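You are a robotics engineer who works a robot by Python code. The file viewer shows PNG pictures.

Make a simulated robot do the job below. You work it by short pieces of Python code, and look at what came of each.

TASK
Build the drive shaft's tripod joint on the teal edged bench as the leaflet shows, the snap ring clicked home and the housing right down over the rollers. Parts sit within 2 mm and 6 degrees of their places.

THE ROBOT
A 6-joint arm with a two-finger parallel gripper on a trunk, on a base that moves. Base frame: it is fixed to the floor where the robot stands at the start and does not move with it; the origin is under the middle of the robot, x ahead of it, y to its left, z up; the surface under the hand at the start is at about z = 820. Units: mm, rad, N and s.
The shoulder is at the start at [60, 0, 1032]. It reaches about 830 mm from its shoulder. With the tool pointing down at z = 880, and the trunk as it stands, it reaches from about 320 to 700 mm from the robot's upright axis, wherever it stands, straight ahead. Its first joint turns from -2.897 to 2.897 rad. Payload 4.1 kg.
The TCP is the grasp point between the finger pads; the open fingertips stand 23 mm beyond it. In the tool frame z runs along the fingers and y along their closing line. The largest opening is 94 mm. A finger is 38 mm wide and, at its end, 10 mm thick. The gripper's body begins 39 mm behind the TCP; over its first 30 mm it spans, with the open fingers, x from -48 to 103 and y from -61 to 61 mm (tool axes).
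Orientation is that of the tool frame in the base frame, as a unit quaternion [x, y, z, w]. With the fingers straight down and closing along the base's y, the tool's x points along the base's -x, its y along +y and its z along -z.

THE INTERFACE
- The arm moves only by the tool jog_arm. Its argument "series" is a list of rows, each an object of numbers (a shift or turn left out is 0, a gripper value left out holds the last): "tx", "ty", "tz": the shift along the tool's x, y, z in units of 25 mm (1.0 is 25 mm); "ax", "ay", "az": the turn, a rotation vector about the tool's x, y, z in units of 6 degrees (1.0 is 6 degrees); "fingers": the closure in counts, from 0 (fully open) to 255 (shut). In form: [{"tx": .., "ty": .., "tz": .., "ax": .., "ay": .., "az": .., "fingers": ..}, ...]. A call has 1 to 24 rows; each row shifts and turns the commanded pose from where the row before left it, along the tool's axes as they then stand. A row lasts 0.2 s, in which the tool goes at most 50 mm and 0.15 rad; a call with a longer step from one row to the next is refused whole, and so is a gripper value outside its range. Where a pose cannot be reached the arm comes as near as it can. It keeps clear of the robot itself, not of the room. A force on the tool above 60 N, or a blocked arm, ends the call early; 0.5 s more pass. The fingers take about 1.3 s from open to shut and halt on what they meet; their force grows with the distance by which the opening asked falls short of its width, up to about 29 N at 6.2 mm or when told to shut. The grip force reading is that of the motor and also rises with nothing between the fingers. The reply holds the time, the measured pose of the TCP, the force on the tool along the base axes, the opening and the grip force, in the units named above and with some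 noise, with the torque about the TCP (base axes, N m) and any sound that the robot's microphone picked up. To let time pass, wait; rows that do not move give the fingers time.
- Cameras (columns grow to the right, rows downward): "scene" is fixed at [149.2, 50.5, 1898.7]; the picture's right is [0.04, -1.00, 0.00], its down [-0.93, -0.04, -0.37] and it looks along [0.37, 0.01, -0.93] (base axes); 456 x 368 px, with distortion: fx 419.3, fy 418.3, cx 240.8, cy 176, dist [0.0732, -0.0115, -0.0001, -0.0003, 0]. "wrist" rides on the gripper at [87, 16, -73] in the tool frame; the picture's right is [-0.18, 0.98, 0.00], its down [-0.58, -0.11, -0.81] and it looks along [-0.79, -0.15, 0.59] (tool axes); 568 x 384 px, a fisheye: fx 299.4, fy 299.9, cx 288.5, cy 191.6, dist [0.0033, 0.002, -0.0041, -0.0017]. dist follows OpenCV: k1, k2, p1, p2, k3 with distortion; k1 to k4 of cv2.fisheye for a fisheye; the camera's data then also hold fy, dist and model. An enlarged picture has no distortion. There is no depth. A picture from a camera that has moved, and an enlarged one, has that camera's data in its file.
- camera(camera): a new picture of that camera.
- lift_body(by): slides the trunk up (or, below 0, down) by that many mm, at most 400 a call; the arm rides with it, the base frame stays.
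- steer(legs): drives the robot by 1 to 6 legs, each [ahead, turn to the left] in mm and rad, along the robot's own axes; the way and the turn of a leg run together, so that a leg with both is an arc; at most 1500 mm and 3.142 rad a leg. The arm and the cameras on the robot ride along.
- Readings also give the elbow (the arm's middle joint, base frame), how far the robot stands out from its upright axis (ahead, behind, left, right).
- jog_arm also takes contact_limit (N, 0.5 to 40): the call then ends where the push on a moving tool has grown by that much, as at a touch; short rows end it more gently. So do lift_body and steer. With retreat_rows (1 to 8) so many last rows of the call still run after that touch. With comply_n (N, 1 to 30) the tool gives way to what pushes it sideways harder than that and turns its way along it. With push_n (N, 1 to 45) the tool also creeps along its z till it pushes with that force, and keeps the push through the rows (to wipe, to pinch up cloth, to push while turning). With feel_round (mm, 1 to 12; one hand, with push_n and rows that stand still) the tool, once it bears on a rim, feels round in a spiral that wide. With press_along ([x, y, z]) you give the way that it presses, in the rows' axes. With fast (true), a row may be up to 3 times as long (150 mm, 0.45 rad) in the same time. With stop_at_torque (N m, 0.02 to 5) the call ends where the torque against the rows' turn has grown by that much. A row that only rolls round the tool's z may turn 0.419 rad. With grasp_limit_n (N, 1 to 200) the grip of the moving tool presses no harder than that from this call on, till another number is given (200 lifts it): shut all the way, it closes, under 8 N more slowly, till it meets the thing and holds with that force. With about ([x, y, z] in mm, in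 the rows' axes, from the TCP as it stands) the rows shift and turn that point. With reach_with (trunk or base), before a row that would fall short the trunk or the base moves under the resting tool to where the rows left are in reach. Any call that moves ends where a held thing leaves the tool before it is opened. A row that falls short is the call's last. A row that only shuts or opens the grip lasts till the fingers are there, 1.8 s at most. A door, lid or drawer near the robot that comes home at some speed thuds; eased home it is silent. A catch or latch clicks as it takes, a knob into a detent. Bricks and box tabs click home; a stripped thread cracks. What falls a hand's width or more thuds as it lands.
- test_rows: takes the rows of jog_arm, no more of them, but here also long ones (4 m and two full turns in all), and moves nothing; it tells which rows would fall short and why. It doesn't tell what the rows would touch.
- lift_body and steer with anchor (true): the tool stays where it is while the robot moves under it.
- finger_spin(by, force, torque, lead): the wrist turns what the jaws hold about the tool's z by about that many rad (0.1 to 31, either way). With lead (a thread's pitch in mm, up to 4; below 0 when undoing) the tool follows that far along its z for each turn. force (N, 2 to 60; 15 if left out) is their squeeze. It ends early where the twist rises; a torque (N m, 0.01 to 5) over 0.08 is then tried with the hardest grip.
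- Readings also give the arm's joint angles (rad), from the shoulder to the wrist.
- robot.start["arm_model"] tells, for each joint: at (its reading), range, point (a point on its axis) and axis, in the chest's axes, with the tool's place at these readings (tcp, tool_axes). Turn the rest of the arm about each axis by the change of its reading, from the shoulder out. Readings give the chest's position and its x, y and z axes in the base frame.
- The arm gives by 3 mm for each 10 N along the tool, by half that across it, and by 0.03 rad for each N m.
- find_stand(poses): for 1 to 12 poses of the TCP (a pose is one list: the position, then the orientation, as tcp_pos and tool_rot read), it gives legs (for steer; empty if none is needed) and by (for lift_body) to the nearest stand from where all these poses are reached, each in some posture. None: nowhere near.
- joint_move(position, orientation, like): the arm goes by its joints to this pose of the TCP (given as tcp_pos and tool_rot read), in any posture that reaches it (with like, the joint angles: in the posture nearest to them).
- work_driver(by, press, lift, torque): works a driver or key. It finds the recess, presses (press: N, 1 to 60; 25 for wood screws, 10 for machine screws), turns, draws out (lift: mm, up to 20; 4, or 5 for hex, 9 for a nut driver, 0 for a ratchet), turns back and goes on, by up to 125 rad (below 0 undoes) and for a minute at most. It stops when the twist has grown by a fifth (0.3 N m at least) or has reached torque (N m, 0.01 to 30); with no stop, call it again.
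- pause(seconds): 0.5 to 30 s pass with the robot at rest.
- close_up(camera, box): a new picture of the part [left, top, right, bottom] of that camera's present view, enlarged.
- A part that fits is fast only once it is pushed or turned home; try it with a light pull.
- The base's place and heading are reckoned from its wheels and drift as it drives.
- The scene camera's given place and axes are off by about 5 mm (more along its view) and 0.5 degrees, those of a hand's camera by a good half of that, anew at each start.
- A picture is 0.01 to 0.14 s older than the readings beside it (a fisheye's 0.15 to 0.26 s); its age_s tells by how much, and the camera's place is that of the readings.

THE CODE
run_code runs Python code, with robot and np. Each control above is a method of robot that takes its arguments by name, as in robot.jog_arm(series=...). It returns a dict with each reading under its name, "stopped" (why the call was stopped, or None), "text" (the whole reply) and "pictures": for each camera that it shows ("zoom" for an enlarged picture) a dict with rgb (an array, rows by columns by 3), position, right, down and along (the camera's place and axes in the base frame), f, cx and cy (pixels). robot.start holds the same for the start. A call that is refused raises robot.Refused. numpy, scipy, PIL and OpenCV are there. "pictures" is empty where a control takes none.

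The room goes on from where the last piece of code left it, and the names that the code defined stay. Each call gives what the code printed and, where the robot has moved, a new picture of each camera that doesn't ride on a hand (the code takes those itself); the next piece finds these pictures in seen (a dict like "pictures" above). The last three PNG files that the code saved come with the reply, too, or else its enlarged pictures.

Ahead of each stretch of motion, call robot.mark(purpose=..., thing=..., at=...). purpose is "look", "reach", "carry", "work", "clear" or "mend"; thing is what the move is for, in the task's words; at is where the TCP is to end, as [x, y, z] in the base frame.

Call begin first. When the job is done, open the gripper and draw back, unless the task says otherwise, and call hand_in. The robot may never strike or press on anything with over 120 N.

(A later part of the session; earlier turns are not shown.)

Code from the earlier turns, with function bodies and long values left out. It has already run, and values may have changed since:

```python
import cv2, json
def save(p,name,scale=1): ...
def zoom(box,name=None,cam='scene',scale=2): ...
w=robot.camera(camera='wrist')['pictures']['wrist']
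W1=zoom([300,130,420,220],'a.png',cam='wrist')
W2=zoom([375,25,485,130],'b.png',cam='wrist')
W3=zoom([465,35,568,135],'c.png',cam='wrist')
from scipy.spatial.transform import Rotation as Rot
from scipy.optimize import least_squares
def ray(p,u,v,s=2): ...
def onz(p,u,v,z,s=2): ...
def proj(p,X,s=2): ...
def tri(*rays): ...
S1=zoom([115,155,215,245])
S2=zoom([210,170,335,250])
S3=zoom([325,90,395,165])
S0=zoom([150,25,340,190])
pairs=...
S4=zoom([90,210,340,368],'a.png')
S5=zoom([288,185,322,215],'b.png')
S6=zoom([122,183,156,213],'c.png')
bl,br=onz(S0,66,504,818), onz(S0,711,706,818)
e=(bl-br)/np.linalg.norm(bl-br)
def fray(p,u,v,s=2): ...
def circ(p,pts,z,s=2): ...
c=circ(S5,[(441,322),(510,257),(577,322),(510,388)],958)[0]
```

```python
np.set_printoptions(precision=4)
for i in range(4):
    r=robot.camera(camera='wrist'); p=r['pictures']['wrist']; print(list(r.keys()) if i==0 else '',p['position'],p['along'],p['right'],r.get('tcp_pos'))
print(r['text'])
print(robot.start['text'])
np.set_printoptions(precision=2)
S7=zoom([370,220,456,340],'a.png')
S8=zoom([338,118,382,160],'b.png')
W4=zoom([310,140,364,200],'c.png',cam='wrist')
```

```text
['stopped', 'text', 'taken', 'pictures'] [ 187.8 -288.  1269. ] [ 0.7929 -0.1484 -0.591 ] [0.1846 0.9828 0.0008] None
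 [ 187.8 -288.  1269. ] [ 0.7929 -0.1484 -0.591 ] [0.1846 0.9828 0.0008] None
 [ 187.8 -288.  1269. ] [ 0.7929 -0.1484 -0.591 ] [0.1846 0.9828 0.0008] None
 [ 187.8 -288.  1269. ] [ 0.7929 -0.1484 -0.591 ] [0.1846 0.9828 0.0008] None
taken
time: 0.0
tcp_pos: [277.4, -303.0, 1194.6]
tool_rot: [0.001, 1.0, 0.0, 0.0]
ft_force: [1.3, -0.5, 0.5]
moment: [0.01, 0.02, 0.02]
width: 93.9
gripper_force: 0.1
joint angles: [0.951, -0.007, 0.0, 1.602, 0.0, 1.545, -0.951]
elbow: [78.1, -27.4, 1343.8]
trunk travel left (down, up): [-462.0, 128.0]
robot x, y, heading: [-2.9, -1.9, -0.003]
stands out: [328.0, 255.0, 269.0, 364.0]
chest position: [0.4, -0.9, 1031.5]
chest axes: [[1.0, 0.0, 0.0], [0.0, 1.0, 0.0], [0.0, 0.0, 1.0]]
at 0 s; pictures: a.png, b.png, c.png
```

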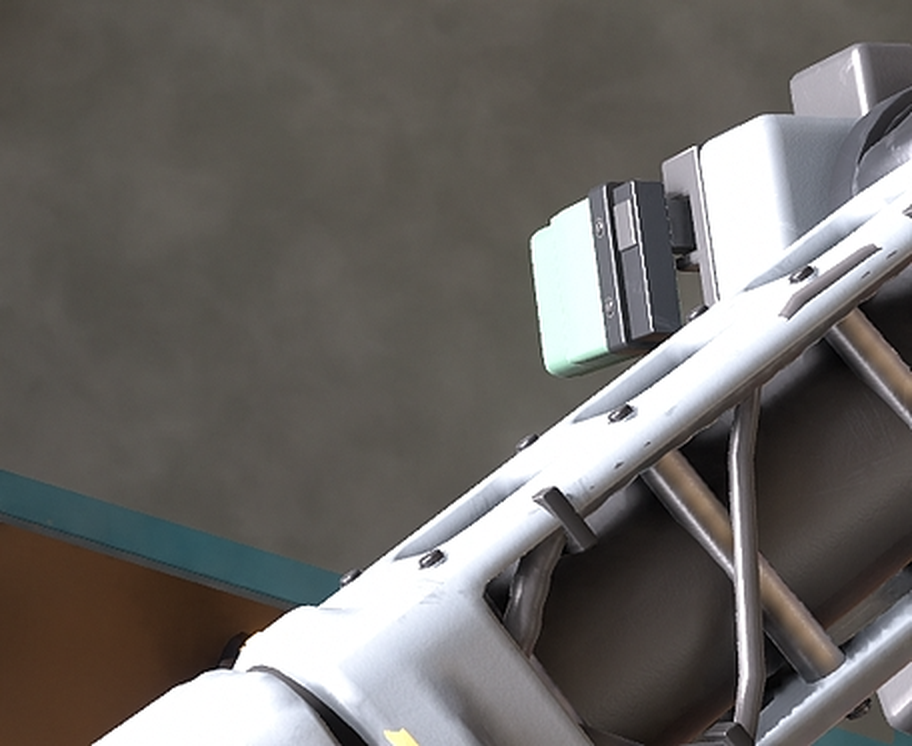

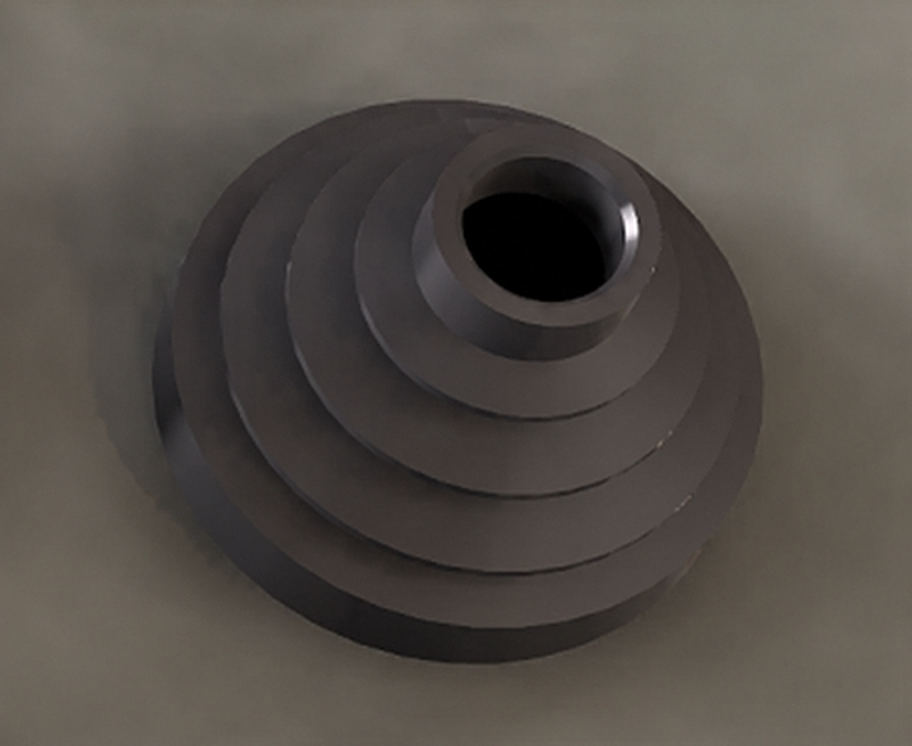

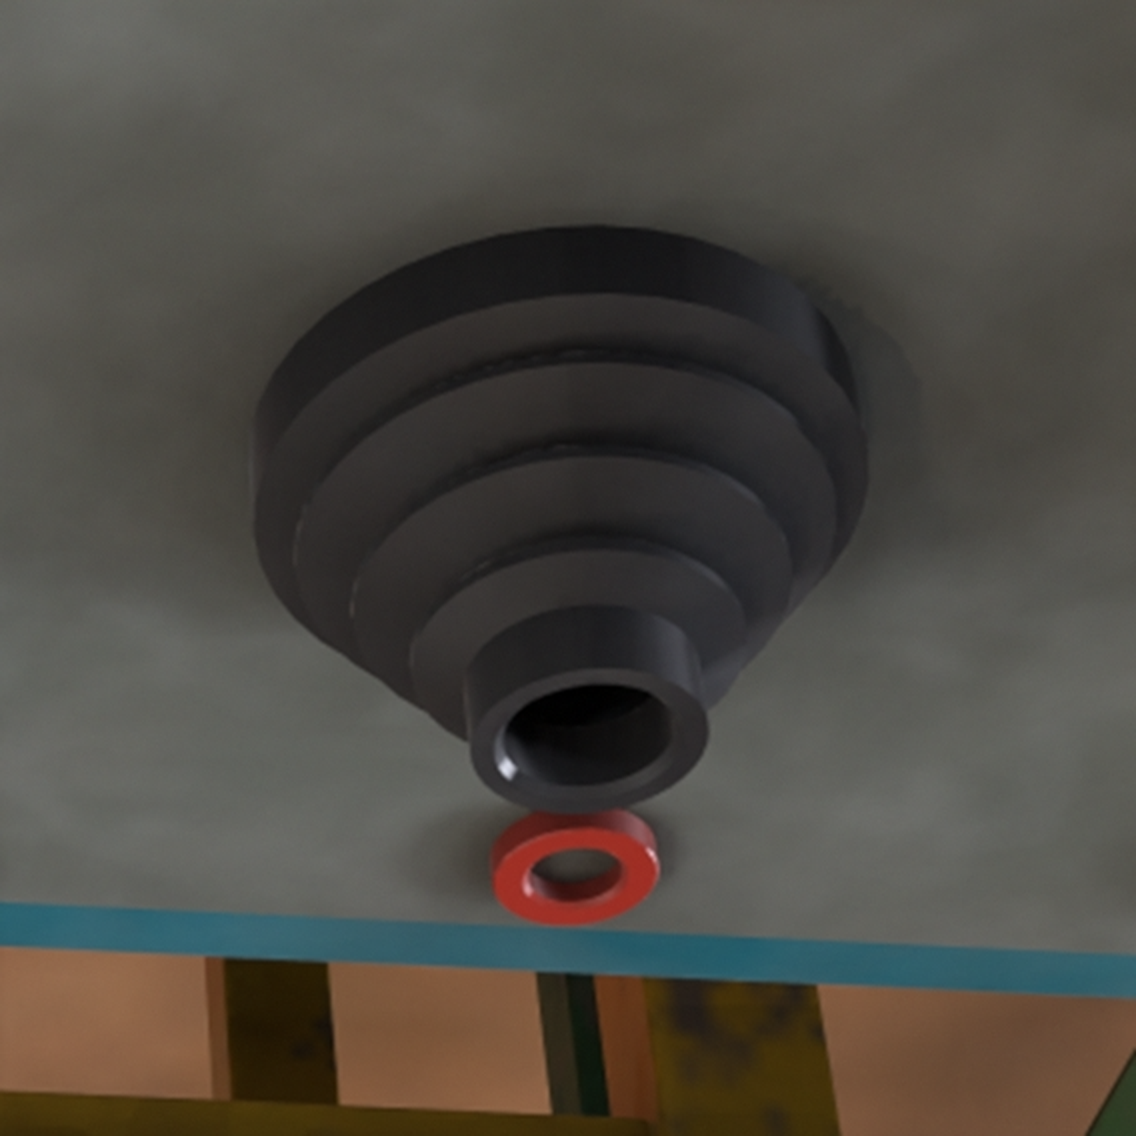

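```python
# small bundle adjustment
PAR={};PRI={};OBS=[]
def par(n,v,sig=None):
    PAR[n]=np.atleast_1d(np.array(v,float)); 
    if sig is not None: PRI[n]=(PAR[n].copy(),np.atleast_1d(np.array(sig,float)))
par('scene',np.zeros(6),[5,5,8,.009,.009,.009]); par('wrist',np.zeros(6),[3,3,4,.005,.005,.005])
def cam(p,view,P=None):
    P=P or PAR
    R=np.array([p['right'],p['down'],p['along']],float).T
    U,_,Vt=np.linalg.svd(R);R=U@Vt
    o=np.array(p['position'],float)
    e=P['scene'] if view=='scene' else P['wrist']
    o=o+R@e[:3]; R=R@Rot.from_rotvec(e[3:]).as_matrix()
    if view!='scene' and view in P:
        e=P[view]; o=o+e[:3]; R=Rot.from_rotvec(e[3:]).as_matrix()@R
    return dict(position=o,right=R[:,0],down=R[:,1],along=R[:,2],f=p['f'],cx=p['cx'],cy=p['cy'],rgb=p['rgb'])
def view(n): par(n,np.zeros(6),[.5,.5,.5,.0015,.0015,.0015])
def opt(name,p,v,uv,fn,sig=1.5): OBS.append((name,'pt',p,v,np.array(uv,float),fn,sig))
def ocirc(name,p,v,uvs,fn,sig=1.5): OBS.append((name,'c',p,v,np.array(uvs,float),fn,sig))
def cpts(c,r,n=(0,0,1),t=None):
    n=np.array(n,float);n/=np.linalg.norm(n);a=np.cross([0,1,0] if abs(n[1])<.9 else [1,0,0],n);a/=np.linalg.norm(a);b=np.cross(n,a)
    if t is None:t=np.linspace(0,2*np.pi,121)
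    return np.array(c)+r*(np.outer(np.cos(t),a)+np.outer(np.sin(t),b))
def res1(o,P,cc=None):
    name,k,p,v,uv,fn,sig=o
    if cc is not None:
        if id(p) not in cc: cc[id(p)]=cam(p,v,P)
        c=cc[id(p)]
    else: c=cam(p,v,P)
    if k=='pt': return (proj(c,fn(P))-uv).ravel()/sig
    q=proj(c,cpts(*fn(P))); m=(q[1:]+q[:-1])/2; t=q[1:]-q[:-1]; t/=np.linalg.norm(t,axis=1)[:,None]
    i=((uv[:,None]-m[None])**2).sum(2).argmin(1); d=uv-m[i]
    return (d[:,0]*t[i,1]-d[:,1]*t[i,0])/sig
def solve(free=None,show=True,obs=None):
    ks=free or list(PAR); x0=np.concatenate([PAR[k] for k in ks]); obs=obs or OBS
    def un(x):
        P=dict(PAR);i=0
        for k in ks: n=len(PAR[k]);P[k]=x[i:i+n];i+=n
        return P
    def f(x):
        P=un(x);cc={}
        return np.concatenate([res1(o,P,cc) for o in obs]+[(P[k]-PRI[k][0])/PRI[k][1] for k in ks if k in PRI]+[(x-x0)*1e-3])
    s=least_squares(f,x0,x_scale='jac',loss='soft_l1',f_scale=2,max_nfev=25)
    P=un(s.x);PAR.update(P); sd=un(np.sqrt(np.diag(np.linalg.inv(s.jac.T@s.jac))))
    if show:
        for k in ks:
            if show is True or k in show:
                m=np.array([1,1,1,1e3,1e3,1e3]) if k in('scene','wrist') or k[0]=='v' else 1
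                print(k,PAR[k]*m,'+-',sd[k]*m)
        print('bad',[(o[0],o[3],round(float(abs(res1(o,PAR)).max()),1)) for o in obs if abs(res1(o,PAR)).max()>2])
view('v0')
par('T',[820],[4])
par('boot',[700,-270]);par('bootd',[47,11,17.5,60,49]) # rim r, band h, neck r, top h, neck base h
par('ring',[810,-272]);par('ringd',[14,6])
par('shaft',[475,-93,958]);par('shaftd',[6.5,18,35,11.5,115])
par('bz',[10],[3])
for n,(a,b,x) in {'b_nr':((776,546),(291,397),(422,-136)),'b_nl':((482,459),(779,439),(450,-30)),'b_fr':((826,344),(149,731),(500,-157)),'b_fl':((539,262),None,(528,-51))}.items():
    par(n,x); fn=lambda P,n=n:np.r_[P[n],P['T']+P['bz']]
    opt(n,S2,'scene',a,fn)
    if b: opt(n,W2,'v0',b,fn)
par('hous',[492,73,930]); opt('hous',S2,'scene',(200,242),lambda P:P['hous']); opt('hous',W3,'v0',(471,813),lambda P:P['hous'])
par('cross',[477,201]);par('ch',[5],[1.5]);fn=lambda P:np.r_[P['cross'],P['T']+P['ch']]; opt('cross',S1,'scene',(653,444),fn);opt('cross',W3,'v0',(733,533),fn)
par('lbl',[692,306]);fn=lambda P:np.r_[P['lbl'],P['T']+1]; opt('lbl',S0,'scene',(66,504),fn,2);opt('lbl',W3,'v0',(608,967),fn,2)
B0=lambda P:(np.r_[P['boot'],P['T']],P['bootd'][0]);B1=lambda P:(np.r_[P['boot'],P['T']+P['bootd'][1]],P['bootd'][0])
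B2=lambda P:(np.r_[P['boot'],P['T']+P['bootd'][3]],P['bootd'][2]);B3=lambda P:(np.r_[P['boot'],P['T']+P['bootd'][4]],P['bootd'][2])
ocirc('B0',S8,'scene',[(152,380),(175,478),(250,577),(350,640),(480,663),(600,640),(690,578)],B0,2)
ocirc('B1',S8,'scene',[(171,335),(240,505),(350,598),(490,628),(763,390),(430,99),(270,157)],B1,2)
ocirc('B2',S8,'scene',[(431,215),(555,326),(661,230),(540,122),(470,295)],B2,2)
ocirc('B3',S8,'scene',[(412,250),(450,326),(535,360),(600,342)],B3,2)
ocirc('B0',W4,'v0',[(262,400),(330,312),(450,248),(590,226),(720,247),(815,310)],B0,2)
ocirc('B1',W4,'v0',[(254,505),(600,293),(868,470),(300,622),(450,320)],B1,2)
ocirc('B2',W4,'v0',[(470,745),(595,670),(708,733),(585,811)],B2,2)
ocirc('B3',W4,'v0',[(470,662),(590,605),(520,622),(670,625)],B3,2)
R1=lambda P:(np.r_[P['ring'],P['T']+P['ringd'][1]],P['ringd'][0]);R0=lambda P:(np.r_[P['ring'],P['T']],P['ringd'][0])
ocirc('R1',W4,'v0',[(494,880),(578,827),(659,870),(575,924)],R1);ocirc('R0',W4,'v0',[(510,828),(635,817)],R0)
ocirc('R1',S3,'scene',[(386,156),(435,116),(486,162),(438,202)],R1);ocirc('R0',S3,'scene',[(436,211)],R0)
ST=lambda P:(P['shaft'],P['shaftd'][0]); SC=lambda P:(np.r_[P['shaft'][:2],P['T']+P['shaftd'][2]],P['shaftd'][1]); SS=lambda P:(np.r_[P['shaft'][:2],P['T']+P['shaftd'][4]],P['shaftd'][3])
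ocirc('ST',S5,'scene',[(441,322),(510,257),(577,322),(510,388)],ST,2); opt('ST',W2,'v0',(655,960),lambda P:P['shaft'])
ocirc('SC',S5,'scene',[(188,630),(230,528),(290,487),(536,660),(525,592)],SC,2); ocirc('SC',W2,'v0',[(394,690),(440,615),(515,583),(571,630),(420,731)],SC)
ocirc('SS',S5,'scene',[(342,420),(368,487),(420,524),(470,534),(530,521)],SS,2); ocirc('SS',W2,'v0',[(543,862),(590,824),(640,813)],SS)
solve()
```

```text
scene [ 2.1   2.87 -5.63  0.43  3.1   4.35] +- [3.46 3.51 6.1  2.17 2.17 4.36]
wrist [ 1.    0.27  1.93 -3.35 -1.82 -2.72] +- [2.76 2.51 3.36 2.53 3.87 3.15]
v0 [ 0.03  0.02 -0.01 -0.34 -0.23  0.01] +- [0.5  0.5  0.5  1.46 1.46 1.48]
T [820.15] +- [3.51]
boot [ 698.33 -274.38] +- [4.94 3.66]
bootd [47.21 13.64 17.62 59.94 48.3 ] +- [0.36 0.32 0.17 0.54 0.49]
ring [ 809.48 -276.49] +- [5.64 4.02]
ringd [14.66  4.7 ] +- [0.18 0.36]
shaft [469.34 -98.89 963.55] +- [3.84 3.15 2.91]
shaftd [  6.53  18.06  40.49  12.01 114.32] +- [0.11 0.16 1.04 0.22 1.34]
bz [11.8] +- [1.09]
b_nr [ 417.57 -140.71] +- [3.73 3.02]
b_nl [446.01 -35.55] +- [3.88 3.3 ]
b_fr [ 493.4  -161.39] +- [4.01 3.14]
b_fl [521.83 -56.67] +- [4.18 3.41]
hous [488.74  67.16 933.15] +- [4.07 3.72 3.11]
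cross [476.49 196.16] +- [4.27 4.31]
ch [5.72] +- [1.09]
lbl [691.77 301.08] +- [5.43 5.35]
bad [('B0', 'scene', 2.9), ('B1', 'scene', 2.4)]
at 0 s; pictures: none, as the robot has not moved
```

```python
AM=robot.start['arm_model']; J=[0,1,3,4,5,6]
AX=np.array(AM['axis']);PT=np.array(AM['point']);AT=np.array(AM['at']);RG=np.array(AM['range'])
def fk(q,chest=None):
    R=np.eye(3);t=np.zeros(3);pts={}
    for j in J:
        pts[j]=R@PT[j]+t
        Rj=Rot.from_rotvec(AX[j]/np.linalg.norm(AX[j])*(q[j]-AT[j])).as_matrix()
        t=t+R@(PT[j]-Rj@PT[j]);R=R@Rj
    cp,cR=chest or CH
    return cp+cR@(R@np.array(AM['tcp'])+t),cR@R@np.array(AM['tool_axes']).T,{k:cp+cR@v for k,v in pts.items()}
def ik(p,R,q0,chest=None):
    def f(x):
        q=np.zeros(7);q[J]=x;a,b,_=fk(q,chest)
        return np.r_[a-p,200*Rot.from_matrix(b@R.T).as_rotvec(),.01*(x-np.array(q0)[J])]
    s=least_squares(f,np.array(q0)[J]);q=np.zeros(7);q[J]=s.x;return q,np.linalg.norm(s.fun[:6])
last=robot.start
CH=(np.array([0,0,1032.]),np.eye(3))
def pose(r): return np.array(r['tcp_pos'],float),Rot.from_quat(r['tool_rot']).as_matrix()
print(last['joint angles'],fk(last['joint angles'])[0])
p0,Rt0=pose(last)
def tool_ray(o,d,r=None):
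    p,R=pose(r or last); return R.T@(o-p),R.T@d
for y,pts in ((-47,[(325,253),(390,357),(378,420),(360,498),(245,462),(285,350),(305,300)]),(47,[(786,183),(776,300),(785,380),(810,462),(850,455),(865,405),(825,290),(803,230)])):
    for u,v in pts:
        o,d=tool_ray(*fray(w,u,v)); print((u,v),o+d*(y-o[1])/d[1], (lambda o:o+d*(y-o[1])/d[1])(np.array([87,16,-73.])))
F1=zoom([80,110,210,260],'a.png',cam='wrist');F2=zoom([370,80,500,240],'b.png',cam='wrist')
```

```text
[0.951, -0.007, 0.0, 1.602, 0.0, 1.545, -0.951] [ 276.03 -302.72 1195.54]
(325, 253) [ 27.44 -47.    10.42] [ 23.62 -47.    13.44]
(390, 357) [ -5.38 -47.    10.01] [ -9.82 -47.    13.02]
(378, 420) [ -6.26 -47.    -6.78] [-10.71 -47.    -4.09]
(360, 498) [ -5.31 -47.   -25.99] [ -9.75 -47.   -23.66]
(245, 462) [ 28.72 -47.   -36.7 ] [ 24.93 -47.   -34.58]
(285, 350) [ 28.01 -47.   -14.63] [ 24.2  -47.   -12.09]
(305, 300) [ 27.71 -47.    -2.65] [ 23.9  -47.     0.11]
(786, 183) [10.22 47.   33.31] [10.5  47.   30.76]
(776, 300) [-28.86  47.    34.35] [-27.14  47.    31.77]
(785, 380) [-42.23  47.    17.46] [-40.03  47.    15.49]
(810, 462) [-36.24  47.   -10.83] [-34.26  47.   -11.76]
(850, 455) [ -5.94  47.   -25.79] [ -5.06  47.   -26.17]
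(865, 405) [  8.4   47.   -24.49] [  8.75  47.   -24.92]
(825, 290) [ 7.95 47.    1.88] [ 8.31 47.    0.48]
(803, 230) [ 8.63 47.   18.7 ] [ 8.97 47.   16.69]
at 0 s; pictures: a.png, b.png
```

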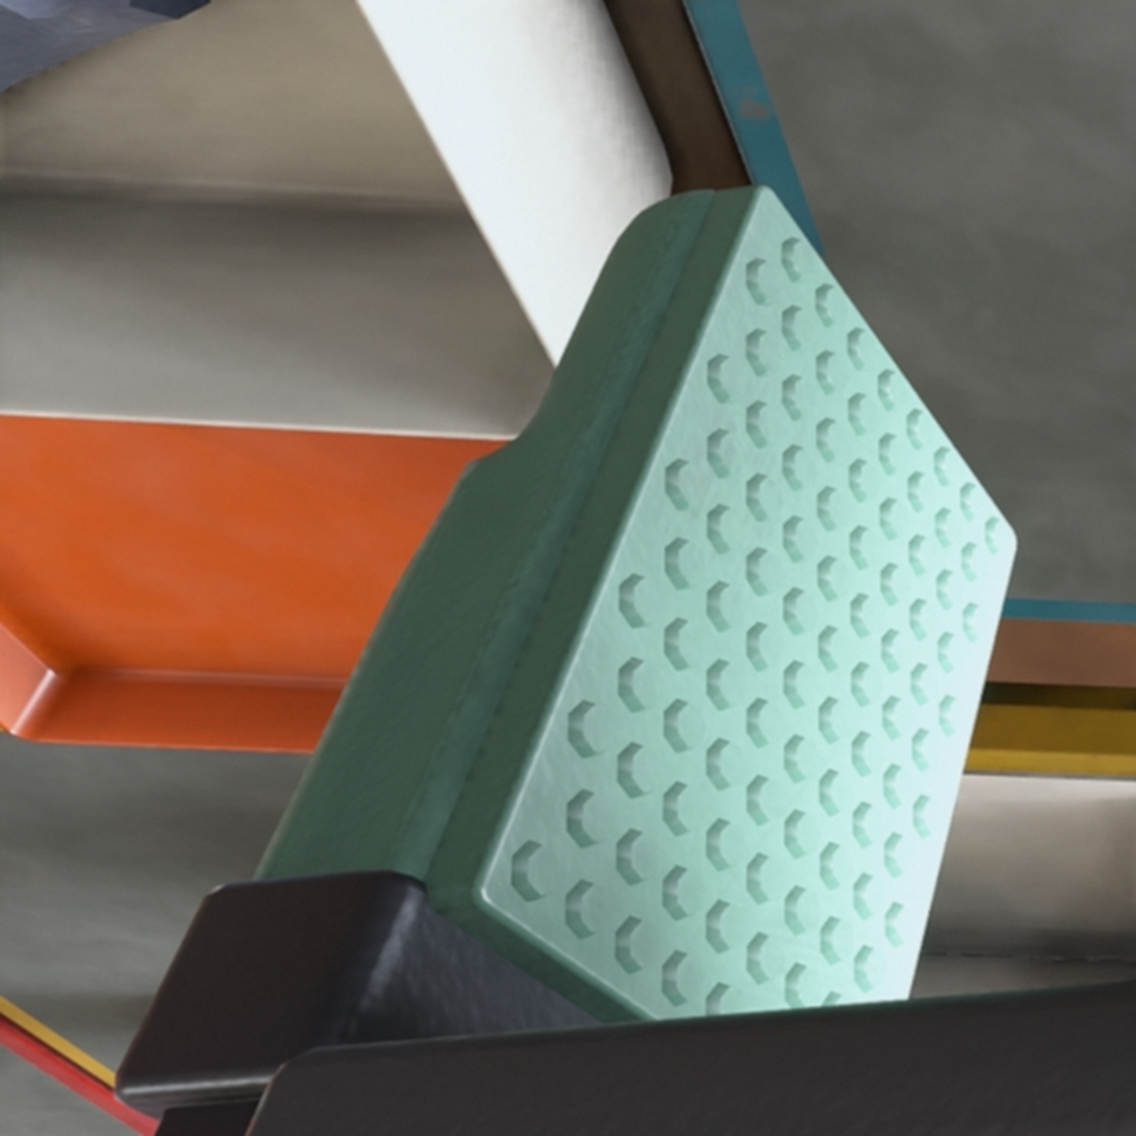

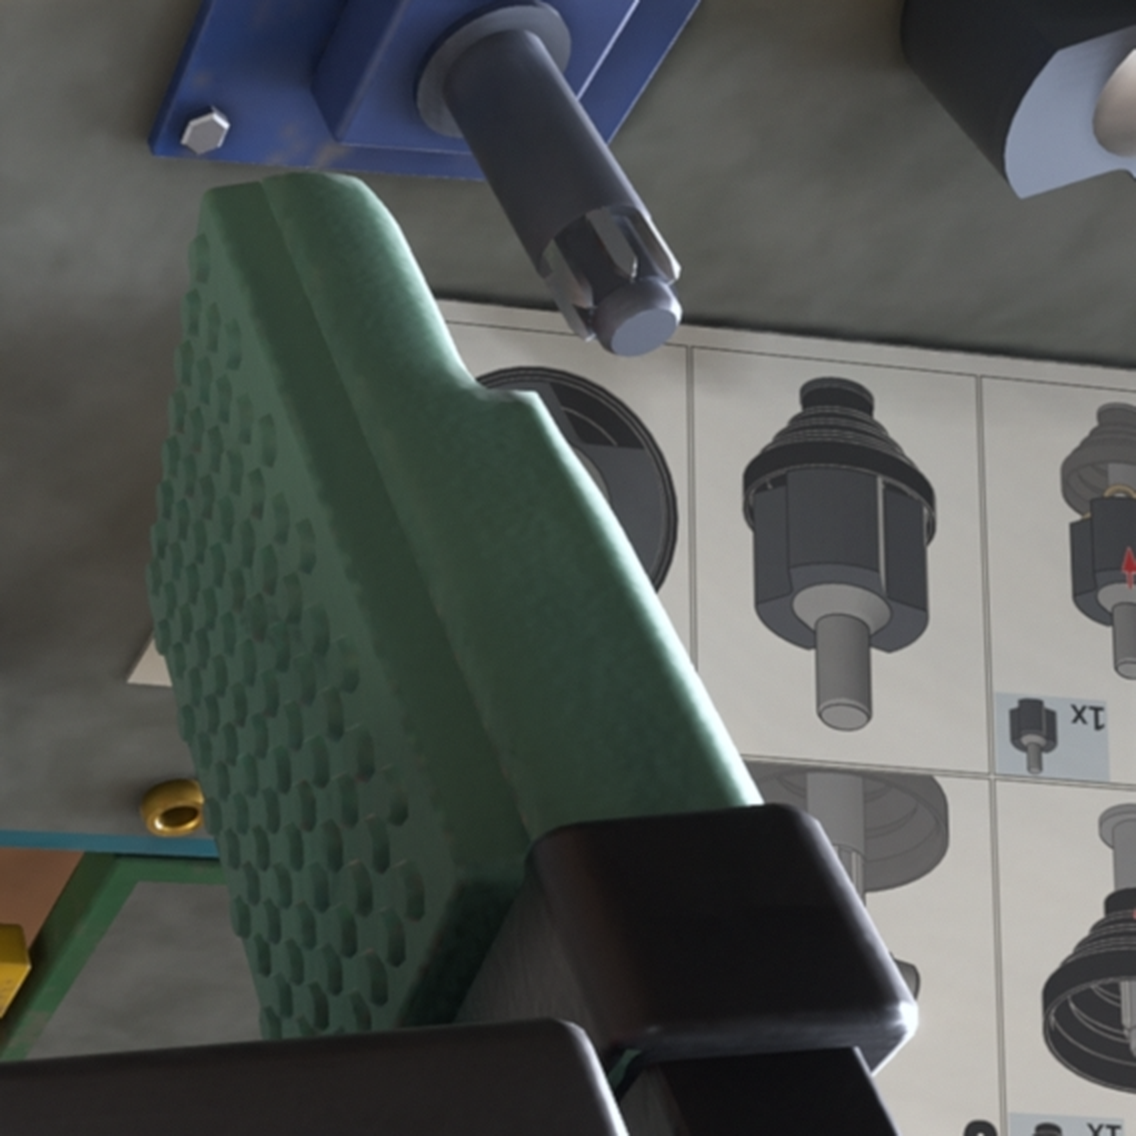

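```python
Rc0=Rt0.T@np.array([w['right'],w['down'],w['along']]).T; U,_,Vt=np.linalg.svd(Rc0);Rc0=U@Vt; print(Rc0.T.round(4).tolist())
def tcam(p,x):
    R=Rc0@Rot.from_rotvec(x[3:6]).as_matrix()
    return dict(position=x[:3],right=R[:,0],down=R[:,1],along=R[:,2],f=p['f'],cx=p['cx'],cy=p['cy'],rgb=p['rgb'])
def lined(c,A,B,uv):
    a,b=proj(c,A),proj(c,B);t=(b-a)/np.linalg.norm(b-a);d=np.array(uv)-a;return d[0]*t[1]-d[1]*t[0]
def ff(x):
    h,zb,zt,y=x[6:10];a=tcam(F1,x);b=tcam(F2,x)
    return np.r_[(proj(a,[h,-y,zt])-(763,182))/3,(proj(a,[-h,-y,zt])-(1019,536))/3,(proj(a,[h,-y,zb])-(481,895))/3,lined(a,[-h,-y,zt],[-h,-y,zb],(908,997))/2,lined(a,[h,-y,zb],[-h,-y,zb],(655,1017))/2,
       (proj(b,[h,y,zt])-(203,191))/3,(proj(b,[-h,y,zt])-(150,588))/6,(proj(b,[h,y,zb])-(456,882))/4,lined(b,[-h,y,zt],[-h,y,zb],(267,1035))/4,lined(b,[h,y,zb],[-h,y,zb],(402,1022))/4,
       x[3:6]/.005,(zt-23)/.3,(y-47)/.3]
s=least_squares(ff,[87,16,-73,0,0,0,19,-28,23,47]);np.set_printoptions(precision=3);print(s.x,s.fun,np.sqrt(np.diag(np.linalg.inv(s.jac.T@s.jac))))
# where the scene camera sees the finger
c=cam(S7,'scene')
for X in ([19,47,23],[19,57,23],[-19,57,23],[19,62,-28],[-19,62,-28]): print(X,proj(c,p0+Rt0@X))
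```

```text
[[-0.1826, 0.9832, -0.0008], [-0.5809, -0.1086, -0.8067], [-0.7932, -0.1468, 0.591]]
[ 85.891  19.91  -68.109  -0.006   0.001  -0.003  18.321 -27.522  23.     47.   ] [ 1.341  0.081 -0.119  0.162 -0.402  0.744  0.371  0.083  0.47  -0.355 -0.284  1.084  0.63  -0.587 -0.228  1.523 -1.156  0.145 -0.665 -0.     0.   ] [0.611 0.409 0.771 0.003 0.003 0.001 0.167 0.496 0.3   0.3  ]
[19, 47, 23] [559.194 371.435]
[19, 57, 23] [522.284 370.136]
[-19, 57, 23] [505.995 230.677]
[19, 62, -28] [579.785 340.281]
[-19, 62, -28] [561.187 191.806]
at 0 s; pictures: none, as the robot has not moved
```

```python
np.set_printoptions(precision=2)
HE0=s.x.copy()
D=np.radians
def ori(head,pitch,up=True):
    """tool z heads to azimuth head, pitch deg below level; up: camera on the upper/far side"""
    h=np.array([np.cos(D(head)),np.sin(D(head)),0]);Z=np.array([0,0,1.])
    z=h*np.cos(D(pitch))-Z*np.sin(D(pitch));x=h*np.sin(D(pitch))+Z*np.cos(D(pitch))
    if not up:x=-x
    return np.array([x,np.cross(z,x),z]).T
q0=np.array(last['joint angles'])
for hd in (-40,-35,-30,-23,-15,-10,0):
    R=ori(hd,0);p=np.array([698,-274,889])-14*R[:,2]
    print(hd,*ik(p,R,[.4,.8,1.5,0,-.8,-2.9]))
for hd in (-15,5,20,75):
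    R=ori(hd,0,False);p=np.array([469,-99,932])-14*R[:,2]
    print(hd,*ik(p,R,[.4,.8,2,0,-1.2,0]))
```

```text
Traceback (most recent call last):
  File "code13", line 14, in <module>
    print(hd,*ik(p,R,[.4,.8,1.5,0,-.8,-2.9]))
              ~~^^^^^^^^^^^^^^^^^^^^^^^^^^^^
  File "code11", line 16, in ik
    s=least_squares(f,np.array(q0)[J]);q=np.zeros(7);q[J]=s.x;return q,np.linalg.norm(s.fun[:6])
                      ~~~~~~~~~~~~^^^
IndexError: index 6 is out of bounds for axis 0 with size 6
at 0 s; pictures: none, as the robot has not moved
```

```python
for hd in (-40,-35,-30,-23,-15,-10,0):
    R=ori(hd,0);p=np.array([698,-274,889])-14*R[:,2]
    print(hd,*ik(p,R,[.4,.8,0,1.5,0,-.8,-2.9]))
for hd in (-15,5,20,75):
    R=ori(hd,0,False);p=np.array([469,-99,932])-14*R[:,2]
    print(hd,*ik(p,R,[.4,.8,0,2,0,-1.2,0]))
```

```text
-40 [ 0.3   1.09  0.    1.45  0.47 -1.02 -3.4 ] 7.480952691258121e-07
-35 [ 0.33  1.07  0.    1.48  0.34 -1.01 -3.33] 5.761852072418525e-07
-30 [ 0.36  1.07  0.    1.5   0.19 -1.   -3.25] 4.2004423012095825e-07
-23 [ 0.41  1.06  0.    1.51 -0.01 -1.   -3.14] 2.538352624643434e-07
-15 [ 0.46  1.07  0.    1.49 -0.24 -1.   -3.01] 2.6722900320128994e-07
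-10 [ 0.49  1.08  0.    1.47 -0.38 -1.01 -2.93] 3.86144851188453e-07
0 [ 0.55  1.11  0.    1.4  -0.65 -1.04 -2.77] 7.052958352871879e-07
-15 [ 0.22  0.6   0.    2.58  0.04 -1.61  0.  ] 3.6789833120404985e-07
5 [ 0.49  0.6   0.    2.53 -0.57 -1.56  0.01] 5.369268120583098e-07
20 [ 0.62  0.63  0.    2.41 -0.97 -1.51  0.08] 7.63921631654268e-07
75 [ 0.67  0.86  0.    1.77 -1.93 -1.77  0.48] 1.117727913661331e-06
at 0 s; pictures: none, as the robot has not moved
```

```python
from scipy.spatial.transform import Slerp, RotationSpline
from scipy.interpolate import PchipInterpolator, CubicSpline
CMD=[np.array([276.,-302.8,1195.]),np.diag([-1.,1,-1])]; LOG=[last]
def cnt(mm): return float(np.clip(255*(1-mm/94),0,255))
def torows(poses,fing=None):
    p,R=CMD;rows=[]
    for i,(a,B) in enumerate(poses):
        t=R.T@(a-p)/25;v=Rot.from_matrix(R.T@B).as_rotvec()/D(6)
        row=dict(zip(('tx','ty','tz','ax','ay','az'),map(float,np.r_[t,v])))
        if fing is not None:
            f=fing[i] if hasattr(fing,'__len__') else fing
            if f is not None: row['fingers']=float(f)
        rows.append(row);p,R=a,B
    return rows
def resample(fn,vmax=40,wmax=.14,ease=(True,True),N=400):
    s=np.linspace(0,1,N);P=[fn(x) for x in s]
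    d=np.array([max(np.linalg.norm(P[i+1][0]-P[i][0])/vmax,np.linalg.norm(Rot.from_matrix(P[i][1].T@P[i+1][1]).as_rotvec())/wmax) for i in range(N-1)])+1e-9
    c=np.r_[0,np.cumsum(d)];n=1
    while True:
        wt=np.ones(n)
        if n>2:
            if ease[0]:wt[0]=.5
            if ease[1]:wt[-1]=.4
        if wt.sum()>=c[-1]:break
        n+=1
    ss=np.interp(np.cumsum(wt)/wt.sum()*c[-1],c,s)
    return [fn(x) for x in ss]
def cpath(wps,**k):
    W=[tuple(CMD)]+[(np.array(a,float),B) for a,B in wps]
    d=[max(np.linalg.norm(W[i+1][0]-W[i][0])/40,np.linalg.norm(Rot.from_matrix(W[i][1].T@W[i+1][1]).as_rotvec())/.14,1e-3) for i in range(len(W)-1)]
    t=np.r_[0,np.cumsum(d)];t/=t[-1]
    P=PchipInterpolator(t,[a for a,_ in W]);Q=Rot.from_matrix([b for _,b in W]).as_quat()
    for i in range(1,len(Q)):
        if Q[i]@Q[i-1]<0:Q[i]*=-1
    Qs=PchipInterpolator(t,Q)
    return resample(lambda s:(P(s),Rot.from_quat(Qs(s)).as_matrix()),**k)
def jpath(p,R,seed,**k):
    qa,_=ik(*CMD,last['joint angles']);qb,e=ik(p,R,seed);assert e<.01
    return resample(lambda s:fk(qa+(qb-qa)*s)[:2],**k)
def check(poses,every=3):
    q=np.array(last['joint angles'])
    for i,(a,B) in enumerate(poses):
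        q2,e=ik(a,B,q);bad=e>.01 or any(q2[j]<RG[j,0]+.02 or q2[j]>RG[j,1]-.02 for j in J);st=abs(q2-q).max();q=q2
        if bad or st>.3 or i%every==0 or i==len(poses)-1:
            pts=fk(q)[2];print(i,'BAD' if bad else '',a.round(0),'cam',(a+B@[100,18,-70]).round(0),'wr',pts[5].round(0),'q',q[J],round(st,2))
def report(r):
    p,R=pose(r)
    print('t',r['time'],'tcp',p,'d',p-CMD[0],'dR',(Rot.from_matrix(R@CMD[1].T).as_rotvec()*1e3).round(0),'F',r['ft_force'],'M',r['moment'],'w',r['width'],r['gripper_force'],'stop:',r['stopped'])
    ex={k:v for k,v in r.items() if k not in robot.start}
    if ex:print(ex)
def run(poses,fing=None,**k):
    global last,CH
    n=len(poses);m=int(np.ceil(n/24));idx=np.array_split(np.arange(n),m)
    for ii in idx:
        f=[fing[i] for i in ii] if hasattr(fing,'__len__') else fing
        last=robot.jog_arm(series=torows([poses[i] for i in ii],f),**k);LOG.append(last)
        CMD[:]=poses[ii[-1]];report(last)
        if last['stopped'] or 'push_n' in k or 'comply_n' in k:
            CMD[:]=pose(last)
            if last['stopped']:break
    return last
def mark(pu,th,at): robot.mark(purpose=pu,thing=th,at=[float(x) for x in at])
Rb=ori(-5,10);pb=np.array([620,-267,955.])
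P=jpath(pb,Rb,[.5,1,0,1.5,-.4,-1,-2.85],wmax=.148);print(len(P));check(P)
print(robot.test_rows(series=torows(P[:24]))['text'])
```

```text
23
0  [ 284. -313. 1186.] cam [ 183. -298. 1255.] wr [ 283. -306. 1363.] q [ 0.94  0.01  1.61 -0.02  1.48 -1.  ] 0.06
3  [ 335. -365. 1141.] cam [ 230. -371. 1206.] wr [ 320. -319. 1311.] q [ 0.89  0.12  1.63 -0.11  1.13 -1.27] 0.11
6  [ 387. -399. 1103.] cam [ 289. -426. 1174.] wr [ 353. -323. 1259.] q [ 0.84  0.22  1.66 -0.2   0.8  -1.52] 0.11
9  [ 442. -415. 1071.] cam [ 358. -456. 1151.] wr [ 381. -321. 1208.] q [ 0.79  0.32  1.68 -0.29  0.48 -1.76] 0.11
12  [ 497. -411. 1041.] cam [ 430. -456. 1134.] wr [ 404. -313. 1156.] q [ 0.74  0.42  1.71 -0.37  0.16 -2.  ] 0.1
15  [ 548. -386. 1012.] cam [ 496. -427. 1116.] wr [ 423. -299. 1103.] q [ 0.69  0.52  1.73 -0.46 -0.15 -2.24] 0.11
18  [ 591. -341.  984.] cam [ 545. -369. 1095.] wr [ 438. -280. 1049.] q [ 0.64  0.62  1.76 -0.55 -0.48 -2.48] 0.11
21  [ 618. -277.  958.] cam [ 567. -292. 1070.] wr [ 446. -255.  993.] q [ 0.58  0.72  1.78 -0.64 -0.82 -2.74] 0.12
22  [ 620. -267.  955.] cam [ 567. -280. 1066.] wr [ 446. -252.  986.] q [ 0.58  0.74  1.79 -0.65 -0.87 -2.78] 0.05
every row is in reach
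at 0 s; pictures: scene
```

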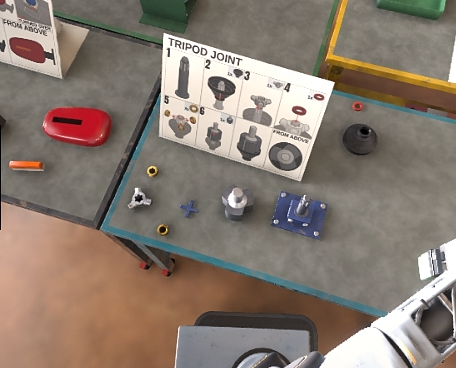

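```python
def jmove(p,R,seed):
    global last
    q,e=ik(p,R,seed);assert e<.01
    last=robot.joint_move(position=[float(x) for x in p],orientation=[float(x) for x in Rot.from_matrix(R).as_quat()],like=[float(x) for x in q]);LOG.append(last)
    CMD[:]=np.array(p,float),R;report(last);print(q,last['joint angles'])
    if last['stopped']:CMD[:]=pose(last)
VW={'v0':(robot.start,w)}
def look(n,name='a.png'):
    w=robot.camera(camera='wrist')['pictures']['wrist'];VW[n]=(last,w);view(n)
    if name:save(w,name,2)
    p,R=pose(last);print('cam in tool',R.T@(w['position']-p),(Rot.from_matrix(Rc0.T@R.T@np.array([w['right'],w['down'],w['along']]).T).as_rotvec()*1e3).round(1),'fk-tcp',fk(last['joint angles'])[0]-p,(Rot.from_matrix(fk(last['joint angles'])[1]@R.T).as_rotvec()*1e3).round(1),'chest',last['chest position'])
    return w
mark('reach','boot',pb)
jmove(pb,Rb,[.5,1,0,1.5,-.4,-1,-2.85])
print(last['text'])
w1=look('v1')
Z=zoom([290,80,456,290],'b.png')
```

```text
t 3.4 tcp [ 620.3 -267.   955.6] d [0.3 0.  0.6] dR [ 1.  3. -4.] F [0.4, -0.1, 0.0] M [0.0, 0.02, 0.0] w 93.9 0.0 stop: None
[ 0.58  0.74  0.    1.79 -0.65 -0.87 -2.78] [0.576, 0.735, 0.0, 1.787, -0.646, -0.867, -2.78]
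time: 3.4
tcp_pos: [620.3, -267.0, 955.6]
tool_rot: [0.766, -0.035, 0.641, 0.029]
ft_force: [0.4, -0.1, 0.0]
moment: [0.0, 0.02, 0.0]
width: 93.9
gripper_force: 0.0
joint angles: [0.576, 0.735, 0.0, 1.787, -0.646, -0.867, -2.78]
elbow: [255.3, -128.2, 1238.3]
trunk travel left (down, up): [-462.0, 128.0]
robot x, y, heading: [-2.9, -1.9, -0.003]
stands out: [651.0, 255.0, 270.0, 328.0]
chest position: [0.4, -0.8, 1031.5]
chest axes: [[1.0, 0.0, 0.0], [0.0, 1.0, -0.0001], [0.0, 0.0001, 1.0]]
cam in tool [ 86.8   18.27 -75.26] [ 2.9 -0.7 -2. ] fk-tcp [ 0.17 -0.18 -0.18] [-2.1 -2.8 -0. ] chest [0.4, -0.8, 1031.5]
at 3 s; pictures: scene, a.png, b.png
```

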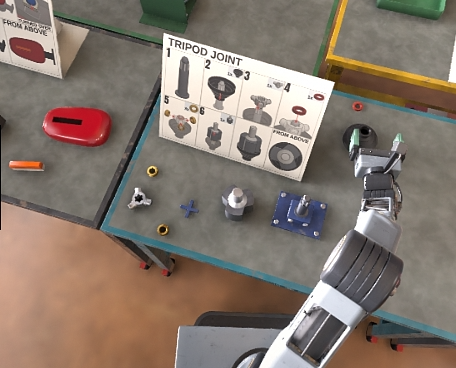

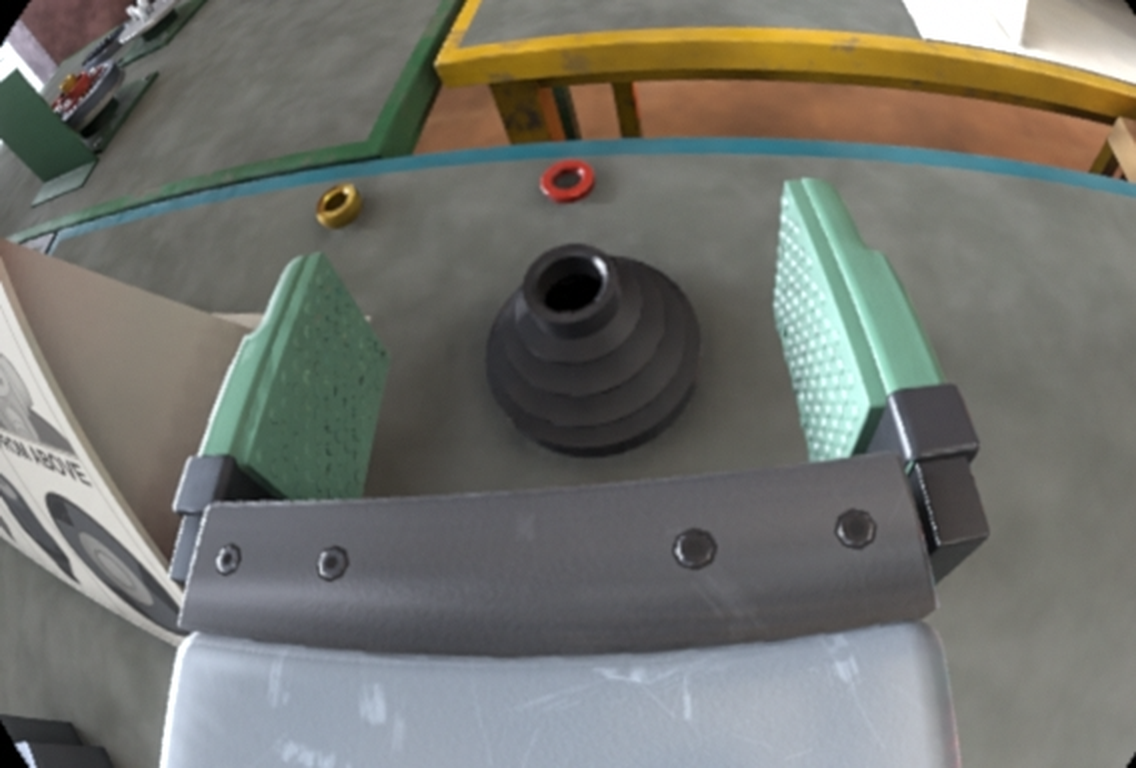

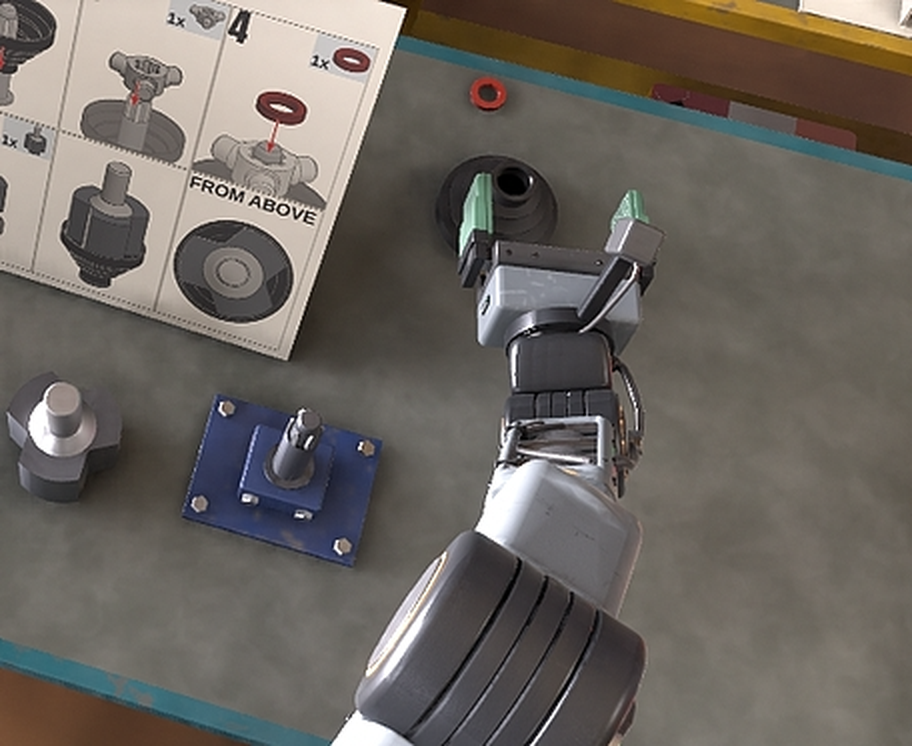

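```python
V1a=zoom([225,70,365,235],'a.png',cam='wrist')
V1b=zoom([145,78,195,128],'b.png',cam='wrist')
S9=zoom([345,120,415,180],'c.png')
print(onz(S7,232,650,60))
```

```text
[ 249.6  -473.13   60.  ]
at 3 s; pictures: a.png, b.png, c.png
```

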